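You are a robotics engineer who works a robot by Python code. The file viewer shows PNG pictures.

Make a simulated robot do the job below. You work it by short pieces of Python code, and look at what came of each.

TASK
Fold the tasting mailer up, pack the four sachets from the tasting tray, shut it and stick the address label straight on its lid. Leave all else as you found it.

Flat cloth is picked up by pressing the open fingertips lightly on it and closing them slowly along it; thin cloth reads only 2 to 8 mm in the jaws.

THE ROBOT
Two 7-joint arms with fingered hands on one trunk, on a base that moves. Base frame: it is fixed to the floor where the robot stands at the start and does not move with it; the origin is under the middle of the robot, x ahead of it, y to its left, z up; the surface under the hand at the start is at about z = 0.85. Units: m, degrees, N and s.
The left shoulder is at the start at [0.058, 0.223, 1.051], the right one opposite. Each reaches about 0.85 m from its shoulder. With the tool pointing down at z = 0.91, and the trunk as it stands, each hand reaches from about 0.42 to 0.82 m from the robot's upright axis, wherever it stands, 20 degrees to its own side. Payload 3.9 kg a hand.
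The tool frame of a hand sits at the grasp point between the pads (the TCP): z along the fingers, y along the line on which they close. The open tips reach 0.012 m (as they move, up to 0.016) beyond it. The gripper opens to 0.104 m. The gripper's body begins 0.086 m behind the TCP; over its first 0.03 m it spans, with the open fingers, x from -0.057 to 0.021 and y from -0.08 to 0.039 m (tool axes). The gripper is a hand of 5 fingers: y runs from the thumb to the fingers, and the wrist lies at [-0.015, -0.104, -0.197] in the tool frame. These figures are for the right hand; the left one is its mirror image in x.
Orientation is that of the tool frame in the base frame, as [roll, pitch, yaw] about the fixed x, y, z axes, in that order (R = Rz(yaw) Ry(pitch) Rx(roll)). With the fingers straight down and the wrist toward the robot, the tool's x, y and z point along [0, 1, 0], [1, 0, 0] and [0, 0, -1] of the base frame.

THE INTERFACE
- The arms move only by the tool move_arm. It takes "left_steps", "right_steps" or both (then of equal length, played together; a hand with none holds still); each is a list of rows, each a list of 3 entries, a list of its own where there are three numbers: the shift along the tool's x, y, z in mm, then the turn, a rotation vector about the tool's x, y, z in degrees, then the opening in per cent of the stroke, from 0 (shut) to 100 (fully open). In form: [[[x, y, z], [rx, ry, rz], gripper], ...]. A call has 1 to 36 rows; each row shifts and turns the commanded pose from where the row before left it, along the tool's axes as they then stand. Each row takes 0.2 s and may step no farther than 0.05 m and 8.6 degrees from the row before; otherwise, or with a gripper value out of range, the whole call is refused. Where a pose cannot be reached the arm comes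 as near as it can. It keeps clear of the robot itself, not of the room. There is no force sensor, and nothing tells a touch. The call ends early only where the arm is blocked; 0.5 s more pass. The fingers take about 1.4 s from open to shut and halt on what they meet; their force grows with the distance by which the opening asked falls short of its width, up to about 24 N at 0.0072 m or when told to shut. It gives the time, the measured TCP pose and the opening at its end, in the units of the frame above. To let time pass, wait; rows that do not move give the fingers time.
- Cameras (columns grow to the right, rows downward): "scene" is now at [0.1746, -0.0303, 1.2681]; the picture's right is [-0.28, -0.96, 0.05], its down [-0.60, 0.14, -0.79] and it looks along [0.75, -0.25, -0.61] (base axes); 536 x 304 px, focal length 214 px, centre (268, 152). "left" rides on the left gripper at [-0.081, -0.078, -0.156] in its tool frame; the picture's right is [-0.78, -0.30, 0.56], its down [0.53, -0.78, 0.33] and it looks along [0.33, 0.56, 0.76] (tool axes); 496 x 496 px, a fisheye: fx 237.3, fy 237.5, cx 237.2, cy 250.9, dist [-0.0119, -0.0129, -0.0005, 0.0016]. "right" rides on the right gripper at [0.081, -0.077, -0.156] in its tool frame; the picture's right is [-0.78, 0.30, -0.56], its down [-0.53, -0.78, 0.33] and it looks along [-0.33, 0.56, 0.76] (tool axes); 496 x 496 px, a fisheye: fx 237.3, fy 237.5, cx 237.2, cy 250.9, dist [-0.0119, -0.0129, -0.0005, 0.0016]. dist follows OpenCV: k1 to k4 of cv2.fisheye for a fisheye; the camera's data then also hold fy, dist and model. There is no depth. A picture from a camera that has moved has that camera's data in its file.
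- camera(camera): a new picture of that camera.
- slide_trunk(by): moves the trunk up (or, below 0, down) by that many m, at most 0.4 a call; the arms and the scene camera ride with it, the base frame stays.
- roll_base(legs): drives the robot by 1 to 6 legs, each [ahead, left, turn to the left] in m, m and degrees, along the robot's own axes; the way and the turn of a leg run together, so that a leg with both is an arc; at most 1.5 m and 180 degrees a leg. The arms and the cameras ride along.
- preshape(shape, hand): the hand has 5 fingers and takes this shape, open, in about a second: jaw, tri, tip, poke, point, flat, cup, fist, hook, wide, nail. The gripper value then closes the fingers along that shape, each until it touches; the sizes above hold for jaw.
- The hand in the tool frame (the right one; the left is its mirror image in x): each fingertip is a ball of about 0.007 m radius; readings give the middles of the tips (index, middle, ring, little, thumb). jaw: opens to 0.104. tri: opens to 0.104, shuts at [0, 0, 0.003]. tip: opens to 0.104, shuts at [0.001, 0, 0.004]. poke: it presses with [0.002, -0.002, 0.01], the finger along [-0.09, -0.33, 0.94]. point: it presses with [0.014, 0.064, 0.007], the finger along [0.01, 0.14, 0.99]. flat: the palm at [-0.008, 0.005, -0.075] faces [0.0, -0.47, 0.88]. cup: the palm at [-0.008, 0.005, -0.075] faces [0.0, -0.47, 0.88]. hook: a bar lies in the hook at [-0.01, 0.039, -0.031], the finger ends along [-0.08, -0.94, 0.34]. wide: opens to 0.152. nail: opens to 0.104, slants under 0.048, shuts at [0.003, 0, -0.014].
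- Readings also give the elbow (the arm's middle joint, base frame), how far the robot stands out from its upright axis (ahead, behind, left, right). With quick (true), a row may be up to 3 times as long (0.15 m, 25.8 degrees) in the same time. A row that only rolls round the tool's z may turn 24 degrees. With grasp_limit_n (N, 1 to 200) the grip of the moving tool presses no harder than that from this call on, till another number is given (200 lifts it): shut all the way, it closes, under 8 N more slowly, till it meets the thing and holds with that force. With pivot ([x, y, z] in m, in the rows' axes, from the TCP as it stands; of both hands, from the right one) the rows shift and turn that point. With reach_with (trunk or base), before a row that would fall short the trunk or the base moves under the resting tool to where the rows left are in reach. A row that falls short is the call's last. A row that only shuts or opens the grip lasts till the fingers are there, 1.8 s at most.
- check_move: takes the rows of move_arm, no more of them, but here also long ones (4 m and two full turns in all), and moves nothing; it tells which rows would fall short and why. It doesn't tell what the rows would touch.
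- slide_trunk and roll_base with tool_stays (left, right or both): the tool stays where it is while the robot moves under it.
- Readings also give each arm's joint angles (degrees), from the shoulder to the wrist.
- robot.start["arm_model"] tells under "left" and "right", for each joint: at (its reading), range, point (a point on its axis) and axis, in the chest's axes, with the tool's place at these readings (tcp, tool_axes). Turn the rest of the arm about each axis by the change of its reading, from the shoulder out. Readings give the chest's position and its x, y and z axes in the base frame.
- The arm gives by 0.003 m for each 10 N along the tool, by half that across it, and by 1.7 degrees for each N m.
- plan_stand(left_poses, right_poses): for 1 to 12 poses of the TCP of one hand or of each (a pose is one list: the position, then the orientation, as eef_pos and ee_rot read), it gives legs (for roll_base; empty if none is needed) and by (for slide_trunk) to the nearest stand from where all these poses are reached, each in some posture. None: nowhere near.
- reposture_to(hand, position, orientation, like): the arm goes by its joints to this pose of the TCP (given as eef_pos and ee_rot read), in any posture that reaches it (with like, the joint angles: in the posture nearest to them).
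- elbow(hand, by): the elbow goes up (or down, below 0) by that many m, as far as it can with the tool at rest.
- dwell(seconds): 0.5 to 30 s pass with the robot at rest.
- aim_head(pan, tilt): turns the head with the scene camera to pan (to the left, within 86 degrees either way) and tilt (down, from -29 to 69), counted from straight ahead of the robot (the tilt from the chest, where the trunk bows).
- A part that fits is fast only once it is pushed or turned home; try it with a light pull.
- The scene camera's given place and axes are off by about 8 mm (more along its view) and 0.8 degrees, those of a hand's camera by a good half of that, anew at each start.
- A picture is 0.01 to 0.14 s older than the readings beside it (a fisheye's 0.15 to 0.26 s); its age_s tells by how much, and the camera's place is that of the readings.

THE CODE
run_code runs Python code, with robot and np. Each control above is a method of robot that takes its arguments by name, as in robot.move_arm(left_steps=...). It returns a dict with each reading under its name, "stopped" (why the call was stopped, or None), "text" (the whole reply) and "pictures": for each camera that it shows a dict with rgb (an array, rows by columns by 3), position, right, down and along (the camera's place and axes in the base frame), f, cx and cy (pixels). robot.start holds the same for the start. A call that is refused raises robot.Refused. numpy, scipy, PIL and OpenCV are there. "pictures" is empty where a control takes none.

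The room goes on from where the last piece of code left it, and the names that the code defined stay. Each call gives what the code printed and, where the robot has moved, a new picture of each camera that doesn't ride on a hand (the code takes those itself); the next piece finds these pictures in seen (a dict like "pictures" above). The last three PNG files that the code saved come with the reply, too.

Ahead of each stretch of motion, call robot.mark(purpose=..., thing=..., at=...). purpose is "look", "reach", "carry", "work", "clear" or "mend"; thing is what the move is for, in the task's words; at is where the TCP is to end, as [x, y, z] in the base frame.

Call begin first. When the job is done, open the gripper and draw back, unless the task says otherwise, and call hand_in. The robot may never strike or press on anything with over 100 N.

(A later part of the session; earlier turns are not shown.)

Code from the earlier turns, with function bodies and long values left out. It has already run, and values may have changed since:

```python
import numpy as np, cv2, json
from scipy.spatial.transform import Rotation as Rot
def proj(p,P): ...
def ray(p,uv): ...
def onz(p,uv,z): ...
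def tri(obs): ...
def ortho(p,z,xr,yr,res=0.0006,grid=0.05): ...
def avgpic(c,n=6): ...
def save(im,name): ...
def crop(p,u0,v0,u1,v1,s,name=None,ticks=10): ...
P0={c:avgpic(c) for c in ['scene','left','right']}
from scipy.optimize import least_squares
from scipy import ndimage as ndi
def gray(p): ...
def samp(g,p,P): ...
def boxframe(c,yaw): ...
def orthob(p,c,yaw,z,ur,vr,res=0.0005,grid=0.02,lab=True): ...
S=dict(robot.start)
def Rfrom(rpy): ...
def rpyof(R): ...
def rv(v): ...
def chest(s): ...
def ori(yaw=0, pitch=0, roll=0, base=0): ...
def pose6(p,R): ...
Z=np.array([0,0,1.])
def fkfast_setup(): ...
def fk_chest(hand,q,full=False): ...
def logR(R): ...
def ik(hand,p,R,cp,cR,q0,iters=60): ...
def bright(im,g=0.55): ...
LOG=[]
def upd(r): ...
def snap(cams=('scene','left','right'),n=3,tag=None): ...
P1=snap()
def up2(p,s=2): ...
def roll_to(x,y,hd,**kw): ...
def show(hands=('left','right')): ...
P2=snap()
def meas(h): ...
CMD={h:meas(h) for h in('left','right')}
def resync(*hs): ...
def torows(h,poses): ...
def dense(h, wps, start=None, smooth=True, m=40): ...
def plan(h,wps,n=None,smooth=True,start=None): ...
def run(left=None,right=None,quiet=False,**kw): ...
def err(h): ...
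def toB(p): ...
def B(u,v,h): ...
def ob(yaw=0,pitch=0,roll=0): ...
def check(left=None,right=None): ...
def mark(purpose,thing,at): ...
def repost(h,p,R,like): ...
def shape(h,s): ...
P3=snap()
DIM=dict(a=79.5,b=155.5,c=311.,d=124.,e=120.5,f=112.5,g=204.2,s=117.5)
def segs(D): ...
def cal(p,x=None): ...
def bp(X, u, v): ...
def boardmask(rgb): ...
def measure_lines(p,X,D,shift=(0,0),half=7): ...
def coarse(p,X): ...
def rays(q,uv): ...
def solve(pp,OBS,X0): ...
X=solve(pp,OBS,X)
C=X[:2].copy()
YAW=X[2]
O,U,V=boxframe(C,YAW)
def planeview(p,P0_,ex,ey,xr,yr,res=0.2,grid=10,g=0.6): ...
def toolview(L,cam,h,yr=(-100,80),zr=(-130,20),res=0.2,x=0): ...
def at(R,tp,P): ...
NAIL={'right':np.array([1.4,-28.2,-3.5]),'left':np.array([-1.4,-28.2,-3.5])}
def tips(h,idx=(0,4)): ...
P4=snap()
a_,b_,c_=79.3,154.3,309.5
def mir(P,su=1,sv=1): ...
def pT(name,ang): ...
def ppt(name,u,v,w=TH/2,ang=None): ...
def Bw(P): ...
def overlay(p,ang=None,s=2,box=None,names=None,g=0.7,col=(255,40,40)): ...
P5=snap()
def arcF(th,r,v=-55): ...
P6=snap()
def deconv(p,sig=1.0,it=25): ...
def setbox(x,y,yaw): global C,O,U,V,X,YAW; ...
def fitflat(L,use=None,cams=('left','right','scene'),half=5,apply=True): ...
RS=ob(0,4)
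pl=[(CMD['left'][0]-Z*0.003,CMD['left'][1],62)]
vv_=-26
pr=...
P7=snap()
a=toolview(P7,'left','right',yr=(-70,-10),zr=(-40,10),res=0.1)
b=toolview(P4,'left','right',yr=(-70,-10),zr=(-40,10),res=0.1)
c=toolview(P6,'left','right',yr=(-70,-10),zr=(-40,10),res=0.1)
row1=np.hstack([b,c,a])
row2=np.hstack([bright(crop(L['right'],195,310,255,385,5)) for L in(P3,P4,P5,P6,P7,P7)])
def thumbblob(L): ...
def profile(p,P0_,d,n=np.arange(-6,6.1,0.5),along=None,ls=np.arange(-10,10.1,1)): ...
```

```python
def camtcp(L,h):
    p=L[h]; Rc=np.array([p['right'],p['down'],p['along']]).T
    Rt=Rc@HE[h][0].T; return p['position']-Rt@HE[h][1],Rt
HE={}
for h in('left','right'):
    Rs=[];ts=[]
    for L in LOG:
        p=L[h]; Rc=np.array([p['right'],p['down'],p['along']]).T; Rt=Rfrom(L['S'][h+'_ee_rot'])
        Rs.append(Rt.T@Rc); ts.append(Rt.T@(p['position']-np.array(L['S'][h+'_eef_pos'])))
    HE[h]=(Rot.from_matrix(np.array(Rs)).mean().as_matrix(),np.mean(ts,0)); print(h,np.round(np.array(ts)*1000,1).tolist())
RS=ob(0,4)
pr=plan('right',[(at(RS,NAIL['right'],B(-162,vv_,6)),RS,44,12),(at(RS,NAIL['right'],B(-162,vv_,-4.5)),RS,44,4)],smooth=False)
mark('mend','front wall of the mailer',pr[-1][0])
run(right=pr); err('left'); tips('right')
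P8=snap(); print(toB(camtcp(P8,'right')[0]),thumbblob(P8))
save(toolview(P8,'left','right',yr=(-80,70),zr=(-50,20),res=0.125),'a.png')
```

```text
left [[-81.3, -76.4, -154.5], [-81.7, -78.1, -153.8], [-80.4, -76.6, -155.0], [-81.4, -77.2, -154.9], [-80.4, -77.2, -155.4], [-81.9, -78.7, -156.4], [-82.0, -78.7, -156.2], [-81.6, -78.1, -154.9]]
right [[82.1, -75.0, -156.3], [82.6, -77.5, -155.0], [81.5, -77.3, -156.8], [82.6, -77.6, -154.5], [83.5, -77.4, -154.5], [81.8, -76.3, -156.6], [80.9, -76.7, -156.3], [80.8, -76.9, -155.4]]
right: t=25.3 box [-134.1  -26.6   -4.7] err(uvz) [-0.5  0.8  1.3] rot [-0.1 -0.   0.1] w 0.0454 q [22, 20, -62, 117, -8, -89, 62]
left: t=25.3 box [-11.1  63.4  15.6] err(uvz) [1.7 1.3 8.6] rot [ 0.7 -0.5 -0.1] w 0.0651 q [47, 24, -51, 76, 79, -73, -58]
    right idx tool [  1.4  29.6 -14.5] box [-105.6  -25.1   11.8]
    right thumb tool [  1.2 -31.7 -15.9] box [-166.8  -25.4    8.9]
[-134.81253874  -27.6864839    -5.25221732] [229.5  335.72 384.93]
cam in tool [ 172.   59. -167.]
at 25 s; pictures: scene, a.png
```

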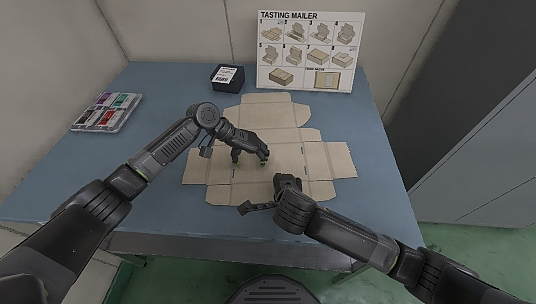

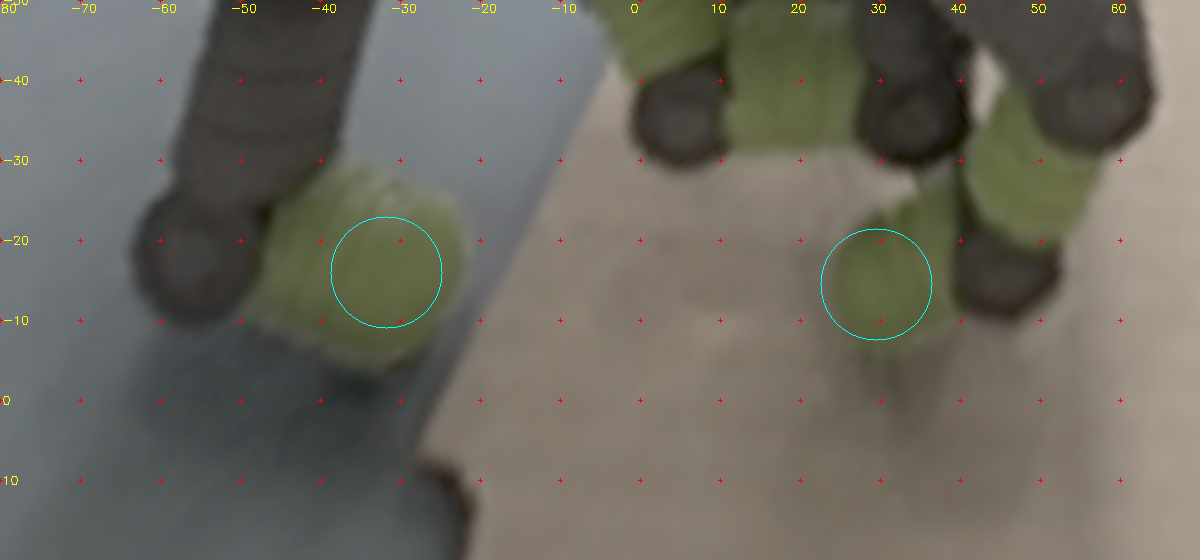

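```python
ZT=0.849; NAIL={'right':np.array([1.4,-28.2,-5.5]),'left':np.array([-1.4,-28.2,-5.5])}
print(toB(CMD['right'][0]+CMD['right'][1]@NAIL['right']/1000))
pr=[(at(RS,NAIL['right'],B(u,vv_,h)),RS,44) for u,h in[(-159,-2.2),(-155,-2.2),(-151.5,-2.2),(-151,0),(-151,3),(-150.7,7),(-150.2,11)]]
mark('work','front wall of the mailer',pr[-1][0])
run(right=pr); err('left'); tips('right')
P9=snap(); fitflat(P9,use=lambda ax,k,sg: k in 'ads',apply=False)
save(np.hstack([overlay(P9['left'],s=3,box=(150,60,480,440),names=['base','F']),overlay(P9['right'],s=3,box=(0,50,300,430),names=['base','F'])]),'a.png')
```

```text
[-162.13951295  -26.           -1.5048719 ]
right: t=27.2 box [-121.8  -27.9    7.5] err(uvz) [-0.1 -0.5  0. ] rot [-0.1 -0.1 -0. ] w 0.0446 q [24, 20, -61, 117, -6, -90, 61]
left: t=27.2 box [-10.7  63.2  16.5] err(uvz) [2.1 1.1 8.5] rot [ 0.6 -0.5 -0.1] w 0.0648 q [47, 24, -51, 76, 79, -73, -58]
    right idx tool [  1.4  29.6 -14.5] box [-93.3 -26.4  24.1]
    right thumb tool [  1.4 -29.9 -15.2] box [-152.7  -26.4   20.5]
box moved u,v,yaw [3.87 0.46 1.69] n 29
at 27 s; pictures: scene, a.png
```

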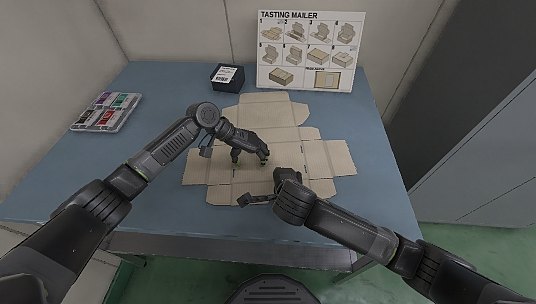

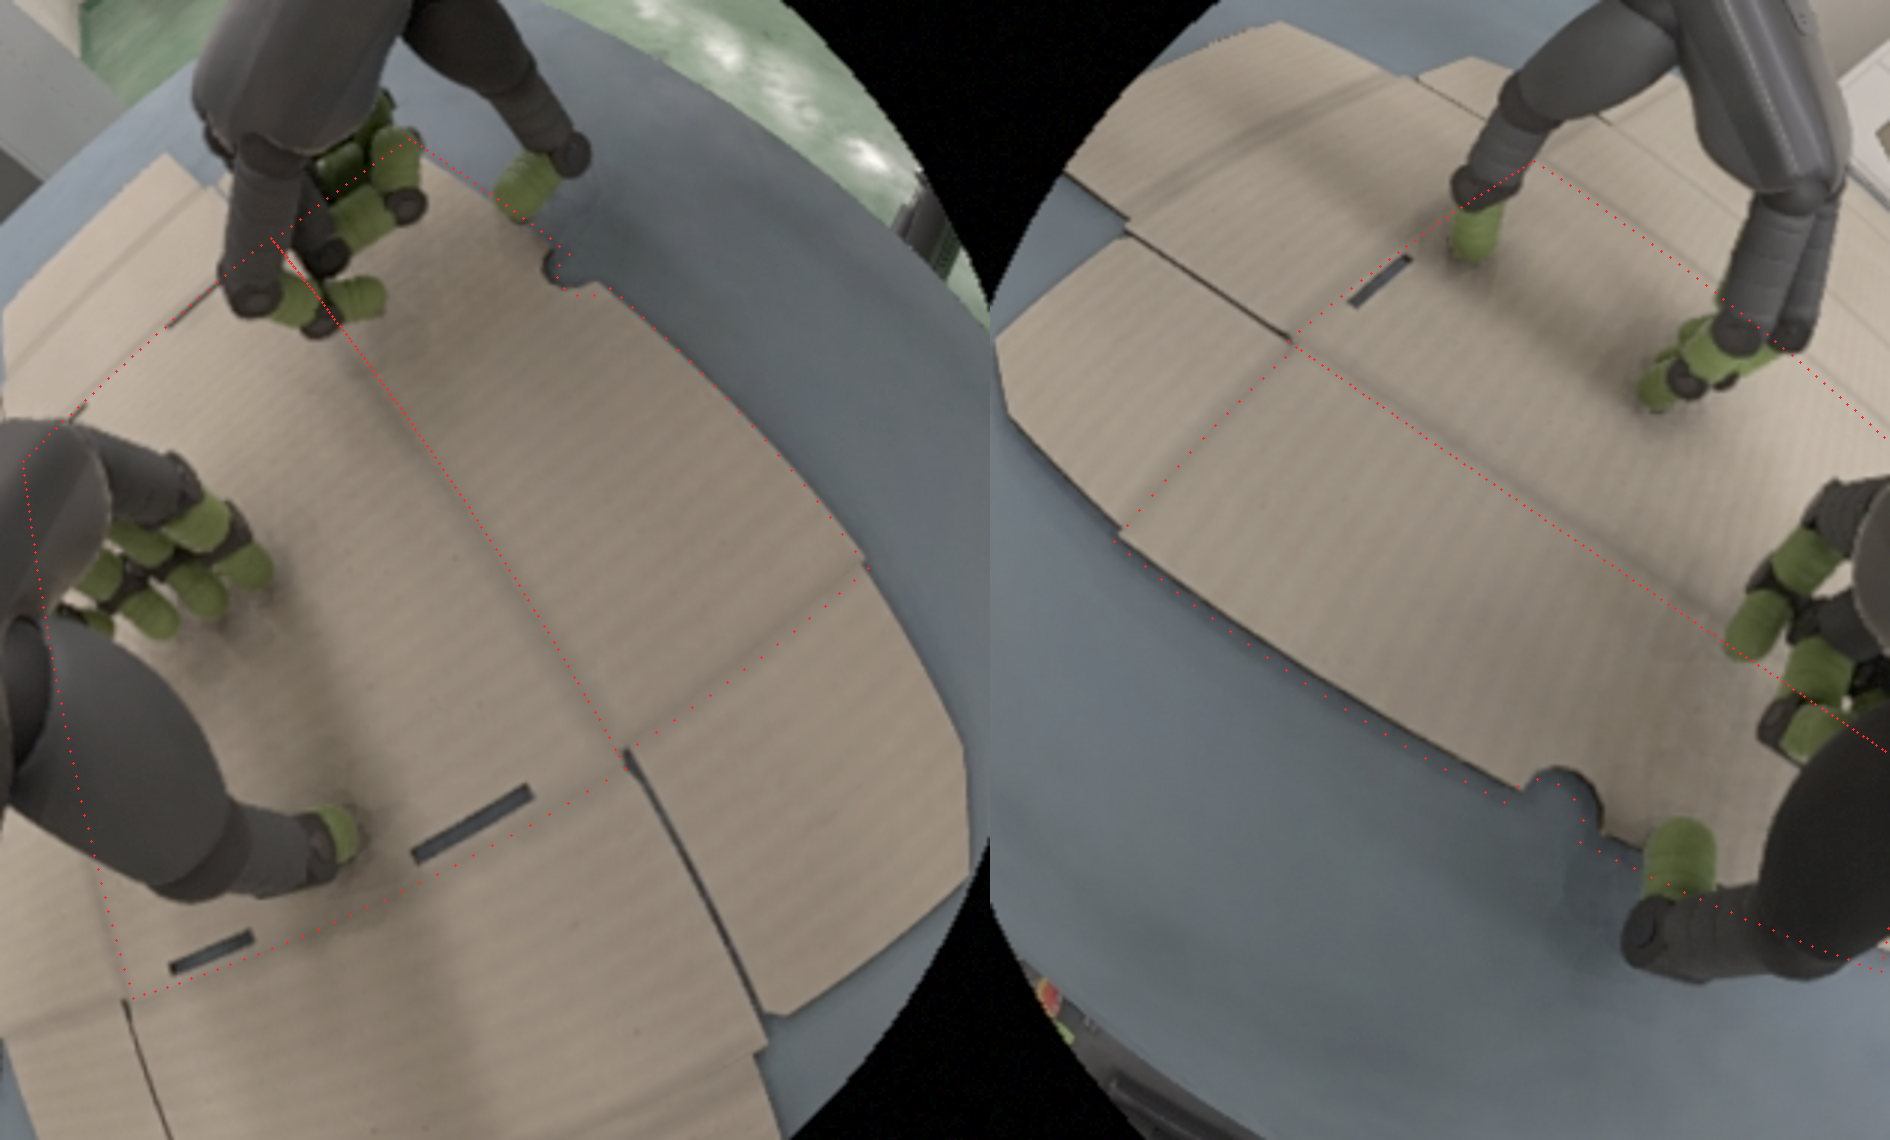

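```python
ZT=0.8495
fitflat(P9,half=7)
def edgepts(p,ts):
    q=cal(p); out=[]; f=p['rgb'].astype(np.float32); bl=f[...,2]-f[...,0]
    for y in ts:
        x0=0.322+(y+0.25)*0.147; xs=np.arange(x0-0.03,x0+0.03,0.0005)
        Pw=np.stack([xs,np.full_like(xs,y),np.full_like(xs,ZT)],-1); uv=proj(q,Pw)
        if uv.min()<3 or uv[:,0].max()>f.shape[1]-4 or uv[:,1].max()>f.shape[0]-4: continue
        g=ndi.map_coordinates(f[...,2],[uv[:,1],uv[:,0]],order=1); b2=ndi.map_coordinates(bl,[uv[:,1],uv[:,0]],order=1)
        if b2[-25:].min()<10: continue
        d=ndi.gaussian_filter1d(g,3,order=1); i=np.argmax(d[8:-8])+8
        if d[i]>0.5: out.append((y,xs[i]))
    return np.array(out)
for nm,p in[('P0r',P0['right']),('P1r',P1['right']),('P1l',P1['left']),('P2l',P2['left']),('P3r',P3['right']),('P8r',P8['right']),('P2s',P2['scene'])]:
    e=edgepts(p,np.arange(-0.62,0.3,0.02))
    if len(e)>4:
        s=least_squares(lambda x:(x[0]+x[1]*(e[:,0]+0.27)-e[:,1])*1000,[0.32,0.147],loss='cauchy').x
        print(nm,len(e),np.round(e[[0,-1],0],2),'x at y=-0.27',round(s[0],4),'yaw',round(-np.degrees(np.arctan(s[1])),2))
print('box',C,YAW,S['robot x, y, heading'])
# emulate stands: front wall poses relative to the robot
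x0,y0,h0=S['robot x, y, heading']; Ro,Ru,Rv_=boxframe((x0,y0),h0)
def RB(D,u,v,h,dv=0): return Ro+Ru*(D+u/1000)+Rv_*(v+dv)/1000+Z*(ZT+h/1000)
for D in(0.50,0.46,0.43,0.40):
    for yw,pt in((0,30),(30,30),(45,30)):
        R_=ori(yw,pt,0,h0); p_=at(R_,(0,-30,-10),RB(D,-142,-60,-12))
        r=robot.check_move(right_steps=torows('right',[(p_,R_,50)])); print(D,yw,pt,r['text'].split('\n')[0][:150])
```

```text
box moved u,v,yaw [3.51 0.86 1.33] n 109
P0r 29 [-0.62 -0.06] x at y=-0.27 0.3243 yaw -9.11
P1r 34 [-0.62  0.04] x at y=-0.27 0.3223 yaw -9.11
P1l 18 [-0.2   0.24] x at y=-0.27 0.3236 yaw -9.14
P2l 14 [-0.28  0.1 ] x at y=-0.27 0.3272 yaw -8.81
P3r 23 [-0.62 -0.18] x at y=-0.27 0.3211 yaw -8.87
P8r 12 [-0.6  -0.18] x at y=-0.27 0.3061 yaw -7.95
P2s 46 [-0.62  0.28] x at y=-0.27 0.3207 yaw -8.25
box [ 0.58281462 -0.2659427 ] -1.0651564754507694 [0.084, -0.2355, -4.3]
0.5 0 30 every row is in reach
0.5 30 30 every row is in reach
0.5 45 30 every row is in reach
0.46 0 30 every row is in reach
0.46 30 30 every row is in reach
0.46 45 30 every row is in reach
0.43 0 30 every row is in reach
0.43 30 30 every row is in reach
0.43 45 30 every row is in reach
0.4 0 30 every row is in reach
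0.4 30 30 every row is in reach
0.4 45 30 every row is in reach
at 27 s; pictures: scene
```

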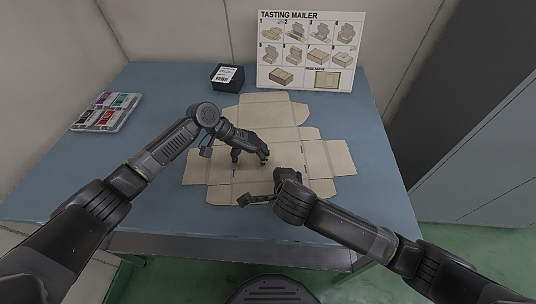

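```python
def rel(h):  # commanded pose in the box frame
    p,R=CMD[h]; return toB(p),rv([0,0,-YAW])@R
def unrel(r,dh=0): return Bw(r[0])+Z*dh/1000,rv([0,0,YAW])@r[1]
rl=rel('left'); print(rl[0])
OLD=(C[0],C[1],YAW)
c2=Ro+Ru*0.42; setbox(c2[0],c2[1],h0)
pL,RL=unrel(rl,3.3)
RF=ob(0,28)
pl=[(CMD['left'][0]+Z*0.0033,CMD['left'][1],62)]*2
pl+=plan('left',[(pL,RL,62,14)],start=pl[-1])
pr=plan('right',[(at(RF,(0,-30,-10),B(-165,-35,45)),RF,50)],n=len(pl)-1)
mark('carry','mailer blank, to the table edge',pL)
run(left=pl,right=pr)
PA=snap(); fitflat(PA,half=7,apply=False)
save(np.hstack([overlay(PA['left'],s=2),overlay(PA['right'],s=2)]),'a.png')
```

```text
[-14.88916431  61.61350191   7.5       ]
left: t=29.3 box [-14.5  63.7  15.5] err(uvz) [0.4 2.1 4.7] rot [ 0.1 -0.2  0.2] w 0.0642 q [40, 31, -52, 94, 77, -71, -50]
right: t=29.3 box [-135.3  -35.6   50. ] err(uvz) [-1.5 -0.6 -0.3] rot [ 0.  -0.1  0.1] w 0.0521 q [11, 25, -80, 132, -49, -93, 72]
box moved u,v,yaw [0.54 4.5  0.11] n 33
at 29 s; pictures: scene, a.png
```

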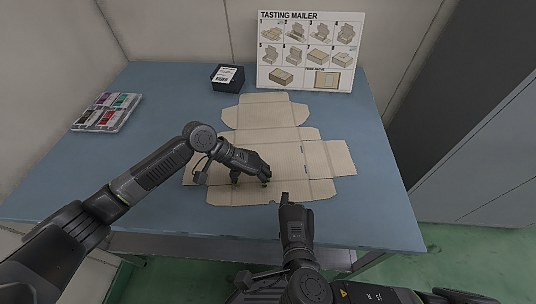

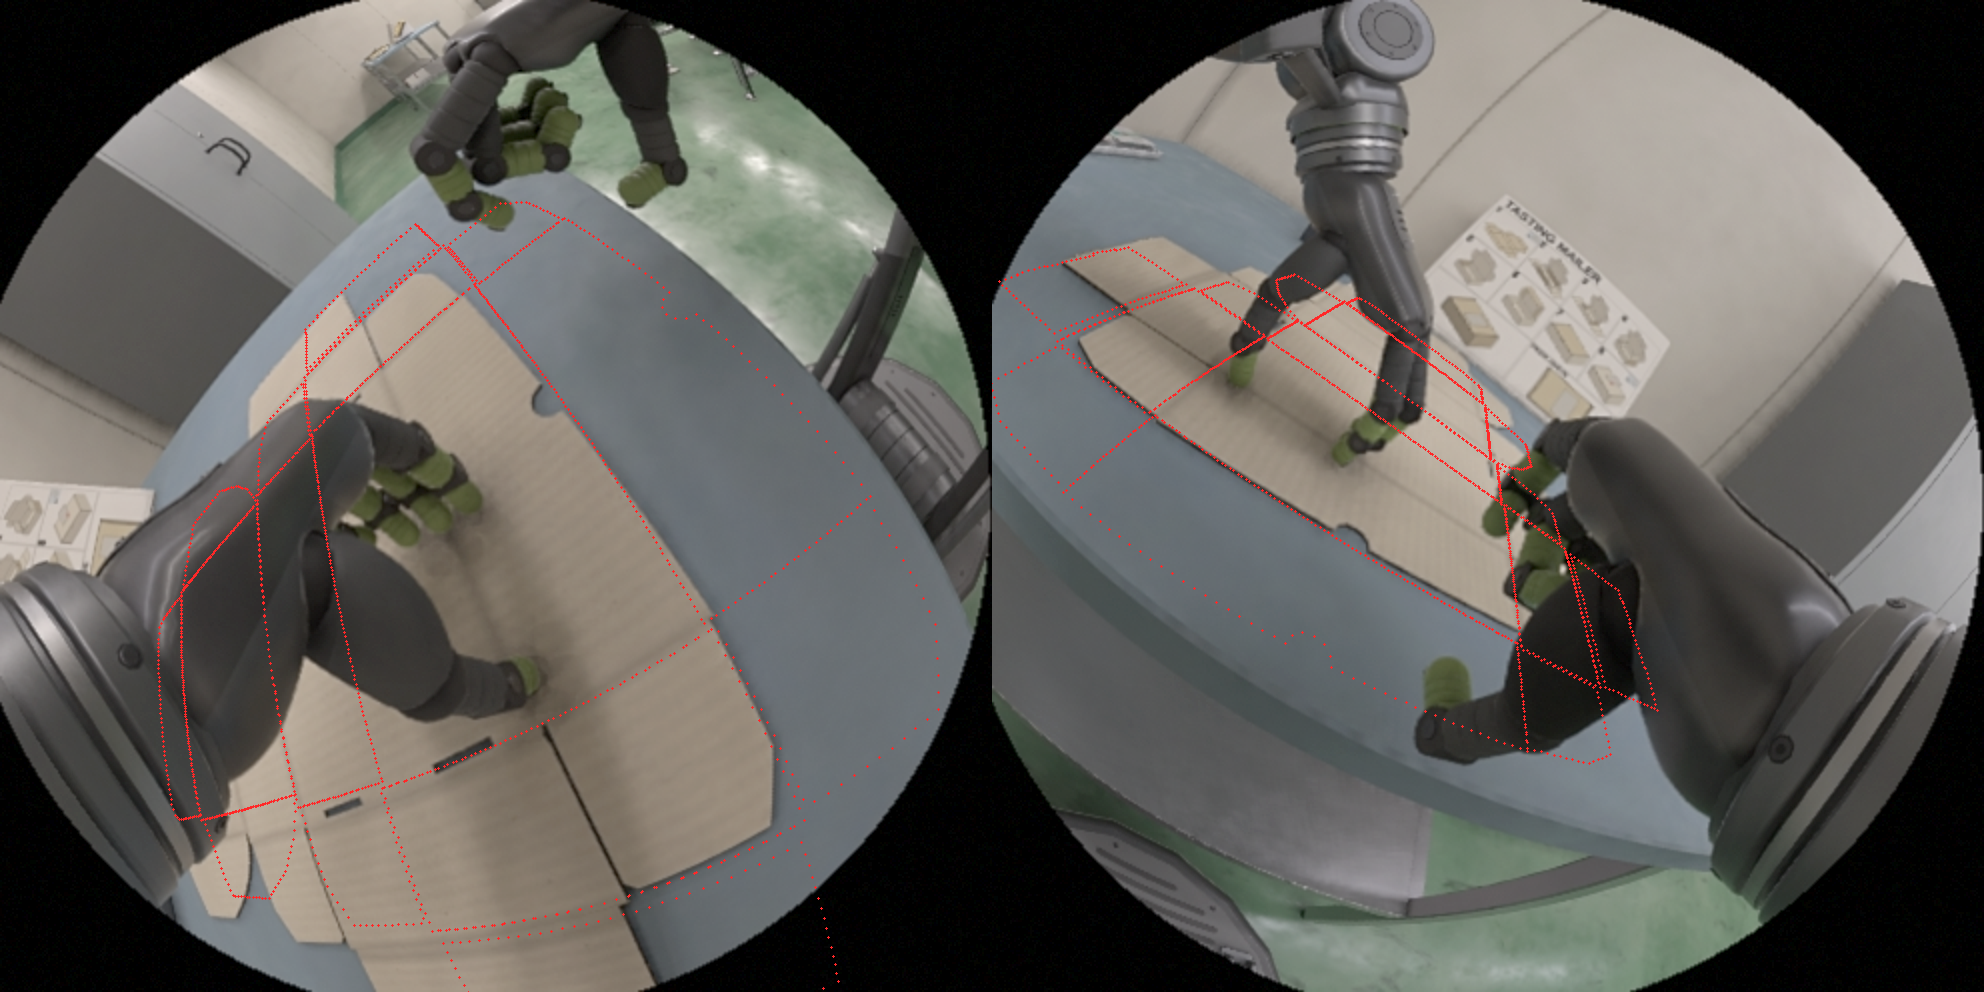

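```python
setbox(*OLD); fitflat(PA,half=7)
pl=plan('left',[(CMD['left'][0]+Z*0.018,None,62,18),(B(-8,105,35),ob(-90,0),100)])
mark('mend','mailer blank, to the table edge',pl[-1][0])
run(left=pl); shape('left','wide'); tips('left',(0,1,2,3,4))
PB=snap()
save(toolview(PB,'right','left',yr=(-110,110),zr=(-130,20),res=0.18),'a.png')
```

```text
box moved u,v,yaw [-1.31  0.61  0.11] n 101
left: t=31.5 box [ -8.4 106.8  35.2] err(uvz) [-0.4  1.8  0.2] rot [-0.  -0.   0.2] w 0.0958 q [47, 30, -49, 80, 81, -74, -55]
left wide 0.1517 [[-0.0062, 0.0817, -0.0136], [0.0116, 0.0817, -0.0131], [0.0279, 0.0814, -0.0157], [0.0452, 0.0746, -0.034], [0.0006, -0.0825, -0.0134]]
    left idx tool [ -6.2  81.7 -13.6] box [-14.4  24.9  49. ]
    left mid tool [ 11.6  81.7 -13.1] box [ 3.4 24.9 48.6]
    left ring tool [ 27.9  81.4 -15.7] box [19.7 25.3 51.2]
    left lit tool [ 45.2  74.6 -34. ] box [36.9 32.2 69.5]
    left thumb tool [  0.6 -82.5 -13.4] box [ -8.  189.1  48.6]
cam in tool [-337.   51. -117.]
at 32 s; pictures: scene, a.png
```

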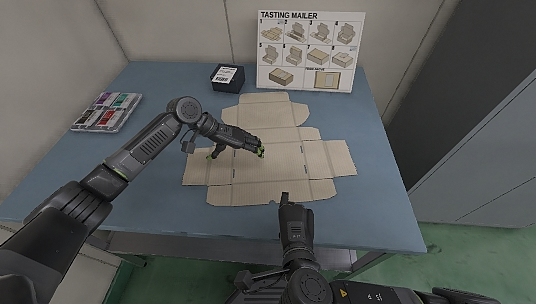

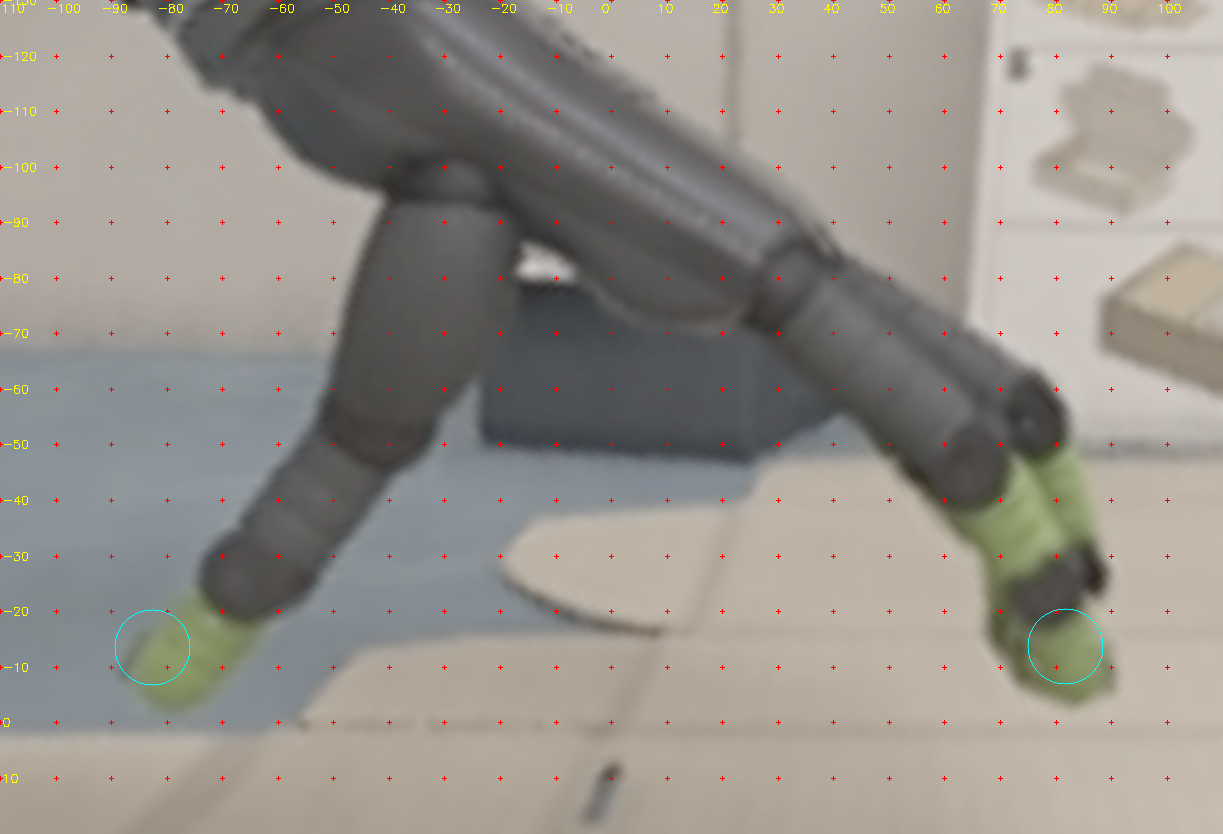

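```python
pl=plan('left',[(B(-8,105,3),ob(-90,0),100,18),(B(-8,105,-8),ob(-90,0),100,6)],smooth=False)
pl+=[pl[-1]]
OLD=(C[0],C[1],YAW)
setbox(c2[0],c2[1],h0)
pl+=plan('left',[(B(-8,105,-8),ob(-90,0),100,14)],start=pl[-1])
mark('carry','mailer blank, to the table edge',pl[-1][0])
run(left=pl); tips('left',(0,1,4))
PA=snap(); fitflat(PA,half=7,apply=False)
save(np.hstack([overlay(PA['left'],s=2),overlay(PA['right'],s=2)]),'a.png')
```

```text
left: t=35.2 box [ -7.2 105.8  -3.4] err(uvz) [0.8 0.8 4.6] rot [-0.7 -0.3  0.4] w 0.1518 q [37, 34, -50, 93, 78, -70, -53]
    left idx tool [ -6.2  81.7 -13.6] box [-12.9  24.2  11.2]
    left mid tool [ 10.6  83.2 -13.2] box [ 3.9 22.8 10.9]
    left thumb tool [ -0.9 -84.4 -15.2] box [ -8.7 190.3  10.8]
box moved u,v,yaw [0.65 2.23 0.93] n 27
at 35 s; pictures: scene, a.png
```

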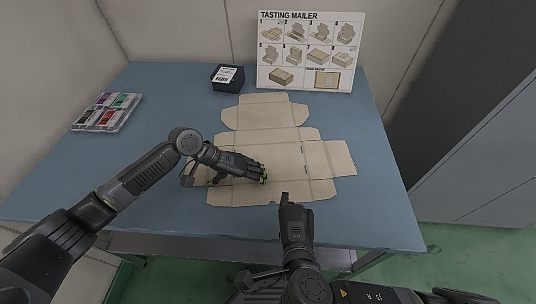

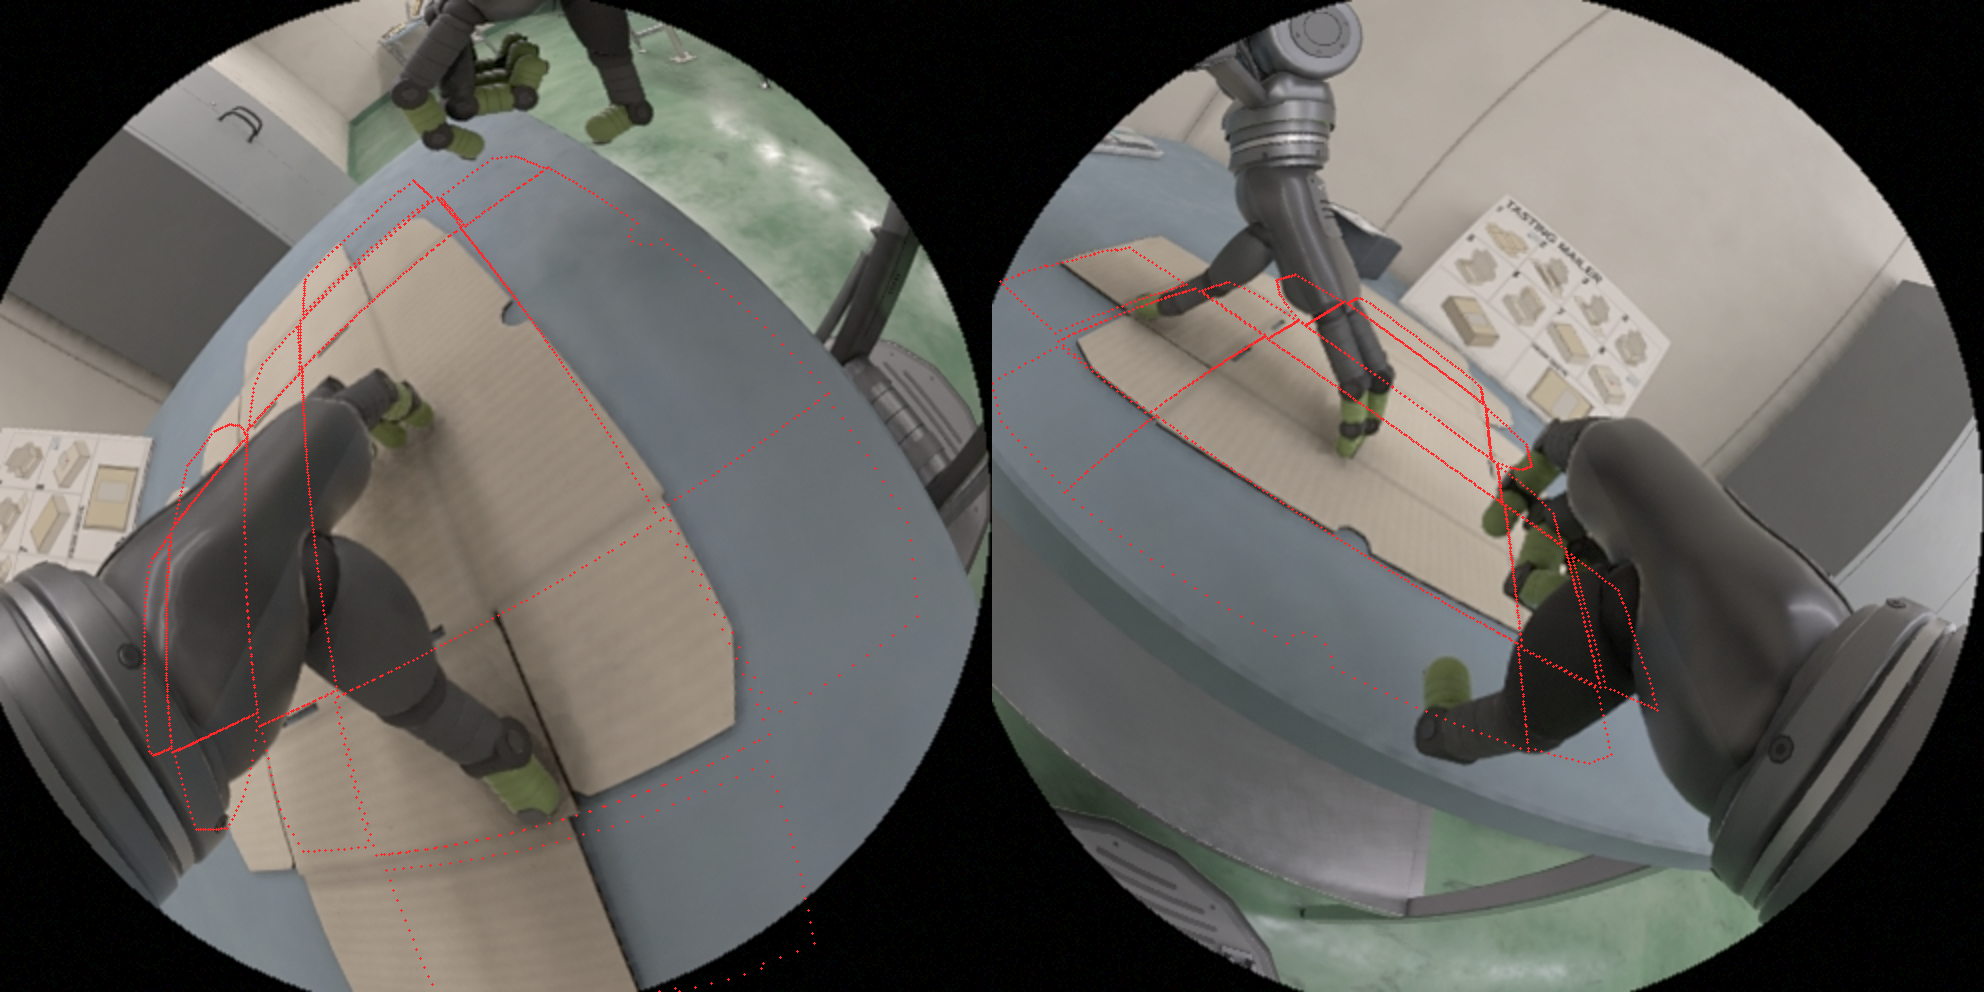

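```python
setbox(*OLD); fitflat(PA,half=7); fitflat(PA,half=4)
TW=np.array([-0.3,-83.5,-14.2])      # left thumb ball, wide
IN={'right':np.array([1.4,27.5,-5.0]),'left':np.array([-1.4,27.5,-5.0])}  # index nail, nail shape
RLp=ob(-90,8); RRp=ob(0,-8)
pl=plan('left',[(CMD['left'][0]+Z*0.022,None,100,20),(at(RLp,TW,B(88,245,28)),RLp,100),(at(RLp,TW,B(90,245,6.5)),RLp,100,9)])
pr=plan('right',[(at(RRp,IN['right'],B(86,-245,20)),RRp,44),(at(RRp,IN['right'],B(88,-245,-2.5)),RRp,44,9)])
n=max(len(pl),len(pr)); print(len(pl),len(pr))
mark('reach','rear edges of the side panels',pr[-1][0])
check(left=pl,right=pr)
run(left=pl,right=pr); tips('left',(0,1,4)); tips('right')
PA=snap()
save(np.hstack([overlay(PA['left'],s=2),overlay(PA['right'],s=2)]),'a.png')
```

```text
box moved u,v,yaw [-1.89 -1.62  0.47] n 100
box moved u,v,yaw [ 0.02 -0.02 -0.01] n 100
10 16
every row is in reach
left fingertips at the last pose, as now bent (base frame): [[0.664, -0.185, 0.88], [0.681, -0.186, 0.88], [0.698, -0.186, 0.884], [0.715, -0.176, 0.901], [0.67, -0.02, 0.858]]
right fingertips at the last pose, as now bent (base frame): [[0.672, -0.514, 0.852], [0.64, -0.523, 0.893], [0.638, -0.539, 0.902], [0.638, -0.551, 0.908], [0.606, -0.513, 0.863]]
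left: t=39.4 box [ 88.7 161.9   4.4] err(uvz) [-1.6  1.5  0.3] rot [0.  0.  0.4] w 0.1515 q [57, 19, -42, 36, 90, -78, -88]
right: t=39.4 box [  61.4 -245.4   -2.1] err(uvz) [1.3 1.  1.5] rot [ 0.1 -0.3 -0. ] w 0.0455 q [50, 35, -57, 75, 43, -62, 31]
    left idx tool [ -6.2  81.7 -13.6] box [83.  82.8 29.2]
    left mid tool [ 10.6  83.2 -13.2] box [99.8 81.4 29.1]
    left thumb tool [  0.  -83.9 -16. ] box [ 88.1 247.2   8.6]
    right idx tool [  0.6  29.  -13.6] box [  92.  -244.8    7.5]
    right thumb tool [  1.2 -31.8 -14.8] box [  31.9 -244.2   16.8]
at 39 s; pictures: scene, a.png
```

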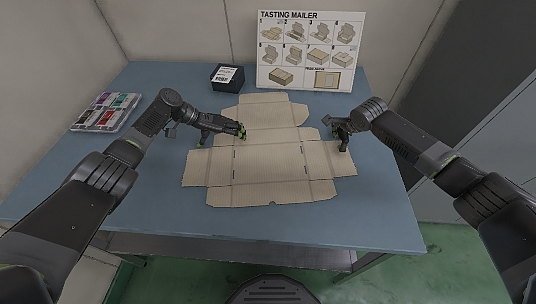

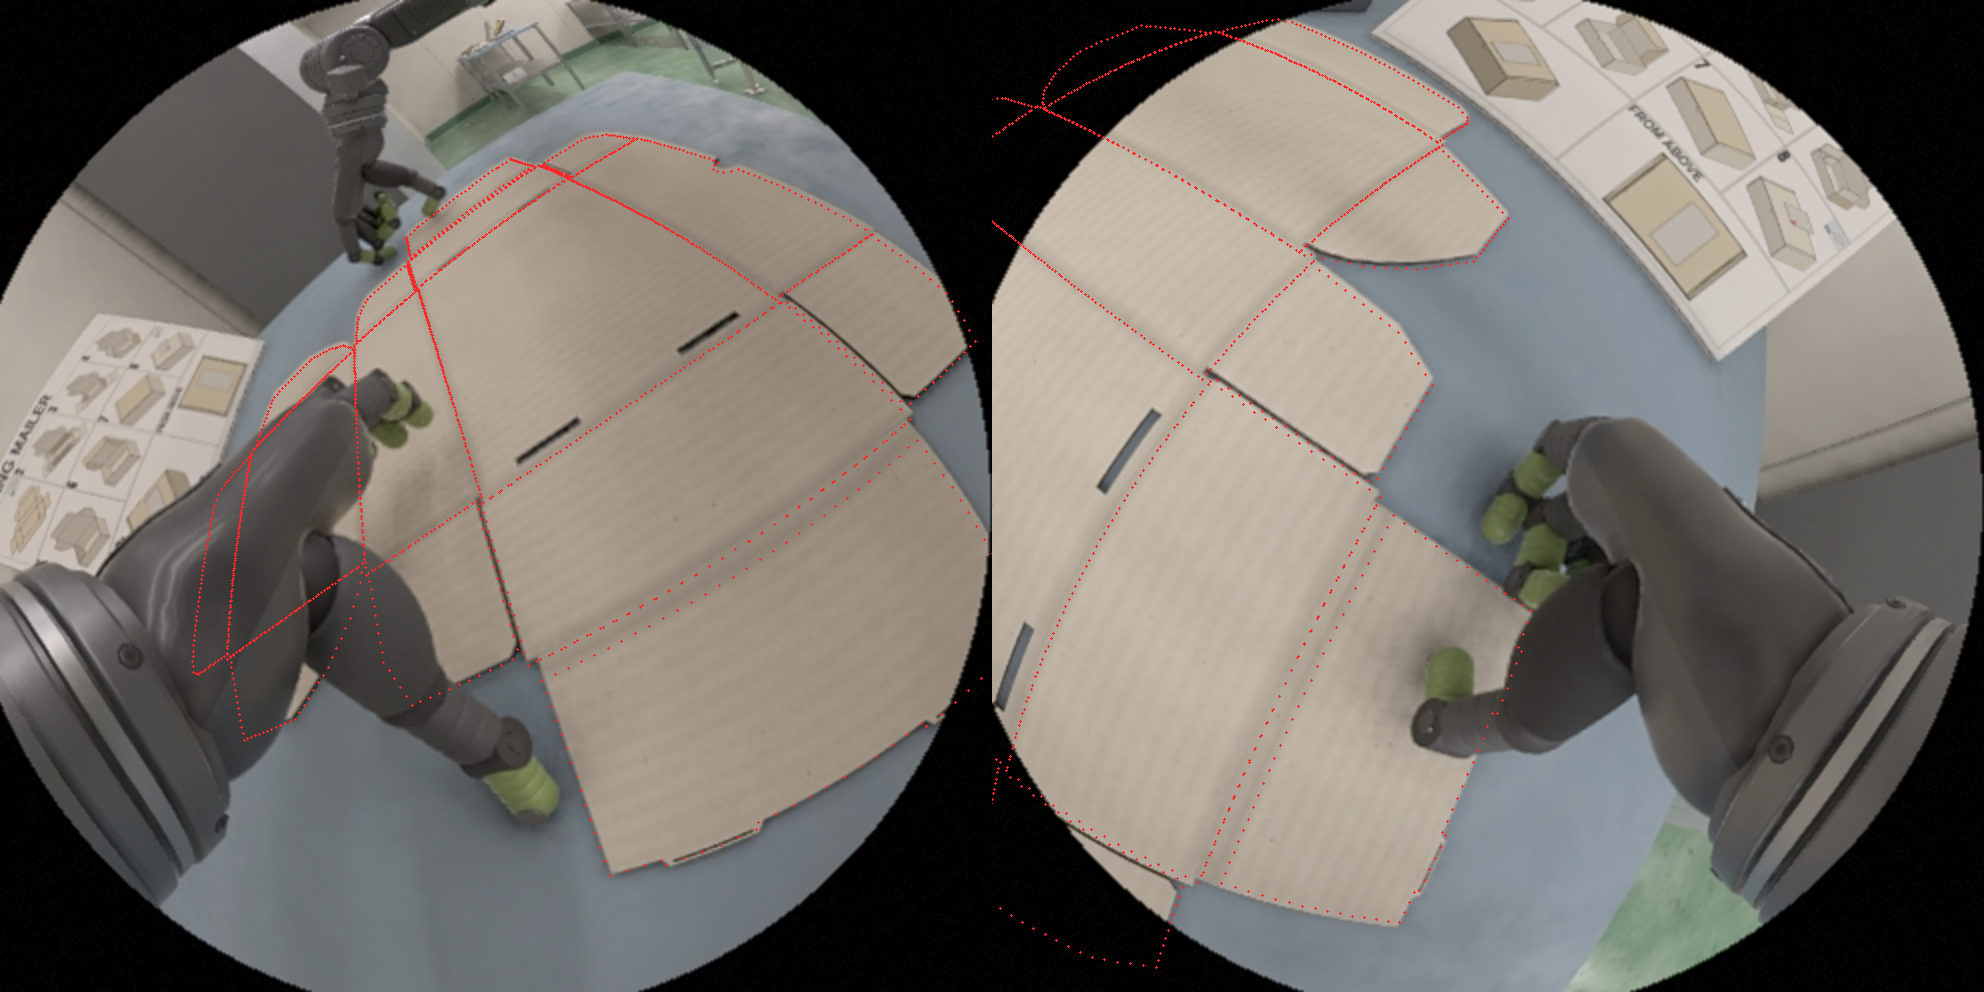

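```python
fitflat(PA,half=4)
st=np.array([C[0],C[1],YAW]); en=np.array([0.3743,-0.240,-9.0])
pl=[];pr=[]
for s_ in [0,0.03,0.1,0.2,0.32,0.44,0.56,0.68,0.8,0.89,0.95,0.985,1.0]:
    setbox(*(st+(en-st)*s_)); RLp=ob(-90,8); RRp=ob(0,-8)
    pl.append((at(RLp,TW,B(81.5,245,5.0)),RLp,100)); pr.append((at(RRp,IN['right'],B(77,-245,-2.5)),RRp,44))
mark('carry','mailer blank, to the table edge',pr[-1][0])
check(left=pl,right=pr)
run(left=pl,right=pr); tips('left',(4,)); tips('right')
PA=snap(); fitflat(PA,half=7,apply=False)
save(np.hstack([overlay(PA['left'],s=2),overlay(PA['right'],s=2)]),'a.png')
```

```text
box moved u,v,yaw [-0.31  0.74  0.39] n 126
every row is in reach
left fingertips at the last pose, as now bent (base frame): [[0.461, -0.17, 0.879], [0.477, -0.174, 0.878], [0.494, -0.177, 0.882], [0.513, -0.169, 0.9], [0.492, -0.009, 0.856]]
right fingertips at the last pose, as now bent (base frame): [[0.415, -0.495, 0.856], [0.386, -0.5, 0.893], [0.382, -0.516, 0.902], [0.38, -0.527, 0.908], [0.357, -0.485, 0.865]]
left: t=43.1 box [ 80.3 162.3   3.8] err(uvz) [-1.5  1.9  1.2] rot [ 0.  -0.2  0.3] w 0.1515 q [29, 45, -42, 94, 93, -71, -70]
right: t=43.1 box [  50.6 -244.7   -1.5] err(uvz) [1.5 1.7 2.1] rot [ 0.1 -0.1  0.3] w 0.0459 q [22, 61, -58, 130, 21, -75, 71]
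    left thumb tool [  0.  -83.9 -16. ] box [ 79.8 247.6   8. ]
    right idx tool [  0.9  30.5 -14.2] box [  82.8 -243.6    8.4]
    right thumb tool [  1.2 -31.8 -14.8] box [  21.1 -243.7   17.5]
box moved u,v,yaw [0.74 0.33 0.53] n 131
at 43 s; pictures: scene, a.png
```

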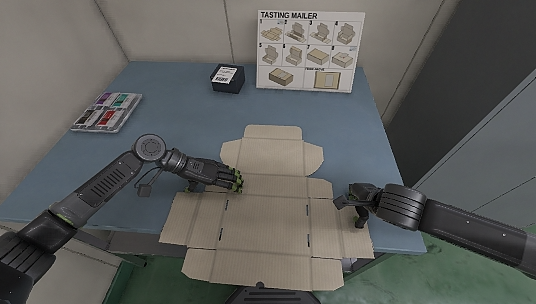

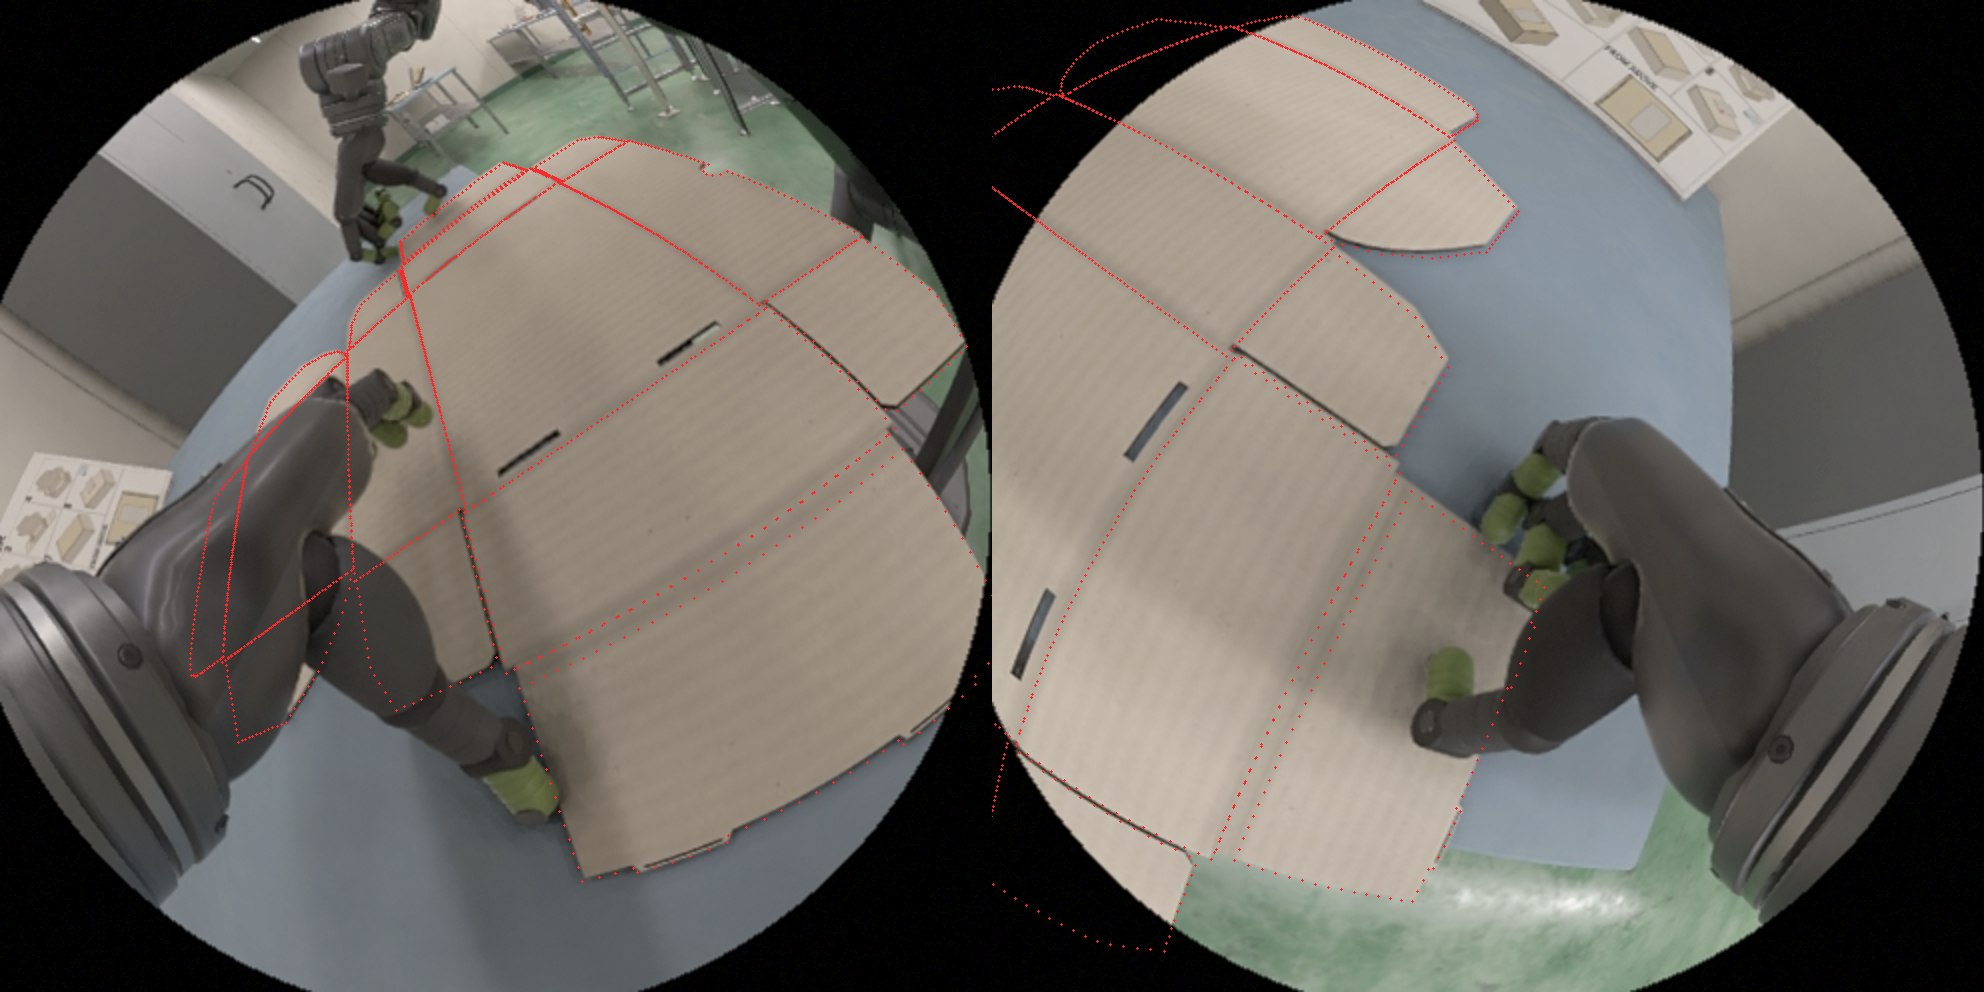

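```python
fitflat(PA,half=4)
x0,y0,h0=S['robot x, y, heading']
tgt=O-U*0.42; hT=YAW
# transform that the base move will apply
def pre(p,R):
    Q=rv([0,0,h0-hT]); return np.array([x0,y0,0])+Q@(p-np.array([tgt[0],tgt[1],0])),Q@R
TJ=np.array([0,-35.5,2.7])  # thumb ball, jaw 55 %
RF=ob(0,35)
pl=plan('left',[(CMD['left'][0]+Z*0.02+U*0.004,None,100,20),(*pre(B(2,105,24),ob(-90,0)),100)])
pr=plan('right',[(CMD['right'][0]+Z*0.025+U*0.005,None,60,25),(*pre(at(RF,TJ,B(-172,-35,32)),RF),100)])
print(len(pl),len(pr))
mark('reach','front wall of the mailer',at(RF,TJ,B(-172,-35,32)))
check(left=pl,right=pr)
run(left=pl,right=pr,quiet=True)
shape('right','jaw')
roll_to(tgt[0],tgt[1],hT); show(); resync()
print(toB(meas('left')[0]),toB(meas('right')[0]))
r=upd(robot.aim_head(pan=0,tilt=62))
PA=snap(); fitflat(PA,half=7,apply=False)
save(np.hstack([overlay(PA['left'],s=2),overlay(PA['right'],s=2)]),'a.png')
```

```text
box moved u,v,yaw [0.74 0.32 0.53] n 132
4 9
every row is in reach
left fingertips at the last pose, as now bent (base frame): [[0.5, -0.242, 0.889], [0.517, -0.244, 0.888], [0.533, -0.247, 0.892], [0.551, -0.24, 0.911], [0.518, -0.077, 0.89]]
right fingertips at the last pose, as now bent (base frame): [[0.373, -0.291, 0.933], [0.326, -0.297, 0.94], [0.317, -0.313, 0.945], [0.312, -0.324, 0.95], [0.323, -0.287, 0.899]]
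right jaw 0.0965 [[0.006, 0.0538, 0.0037], [-0.0112, 0.0564, 0.0042], [-0.029, 0.051, 0.0024], [-0.0442, 0.0494, -0.0151], [0.0003, -0.0589, 0.0028]]
t 48.2 stopped: None base [-0.0409, -0.1755, -8.3] chest [-0.0704, -0.1709, 1.2499]
  left [0.3911, -0.1352, 0.8738] [179.6, -0.3, -8.1] w 0.1515 wide q [39.4, 34.5, -48.3, 93.8, 78.8, -73.1, -51.1]
  right [0.225, -0.2525, 0.905] [145.1, 0.1, 81.5] w 0.0976 jaw q [8.7, 26.1, -83.9, 129.7, -60.2, -92.0, 75.5]
[  0.42879993 105.81983593  24.3       ] [-146.57679651  -34.67163931   55.5       ]
box moved u,v,yaw [ 0.98  0.06 -0.21] n 134
at 50 s; pictures: scene, a.png
```

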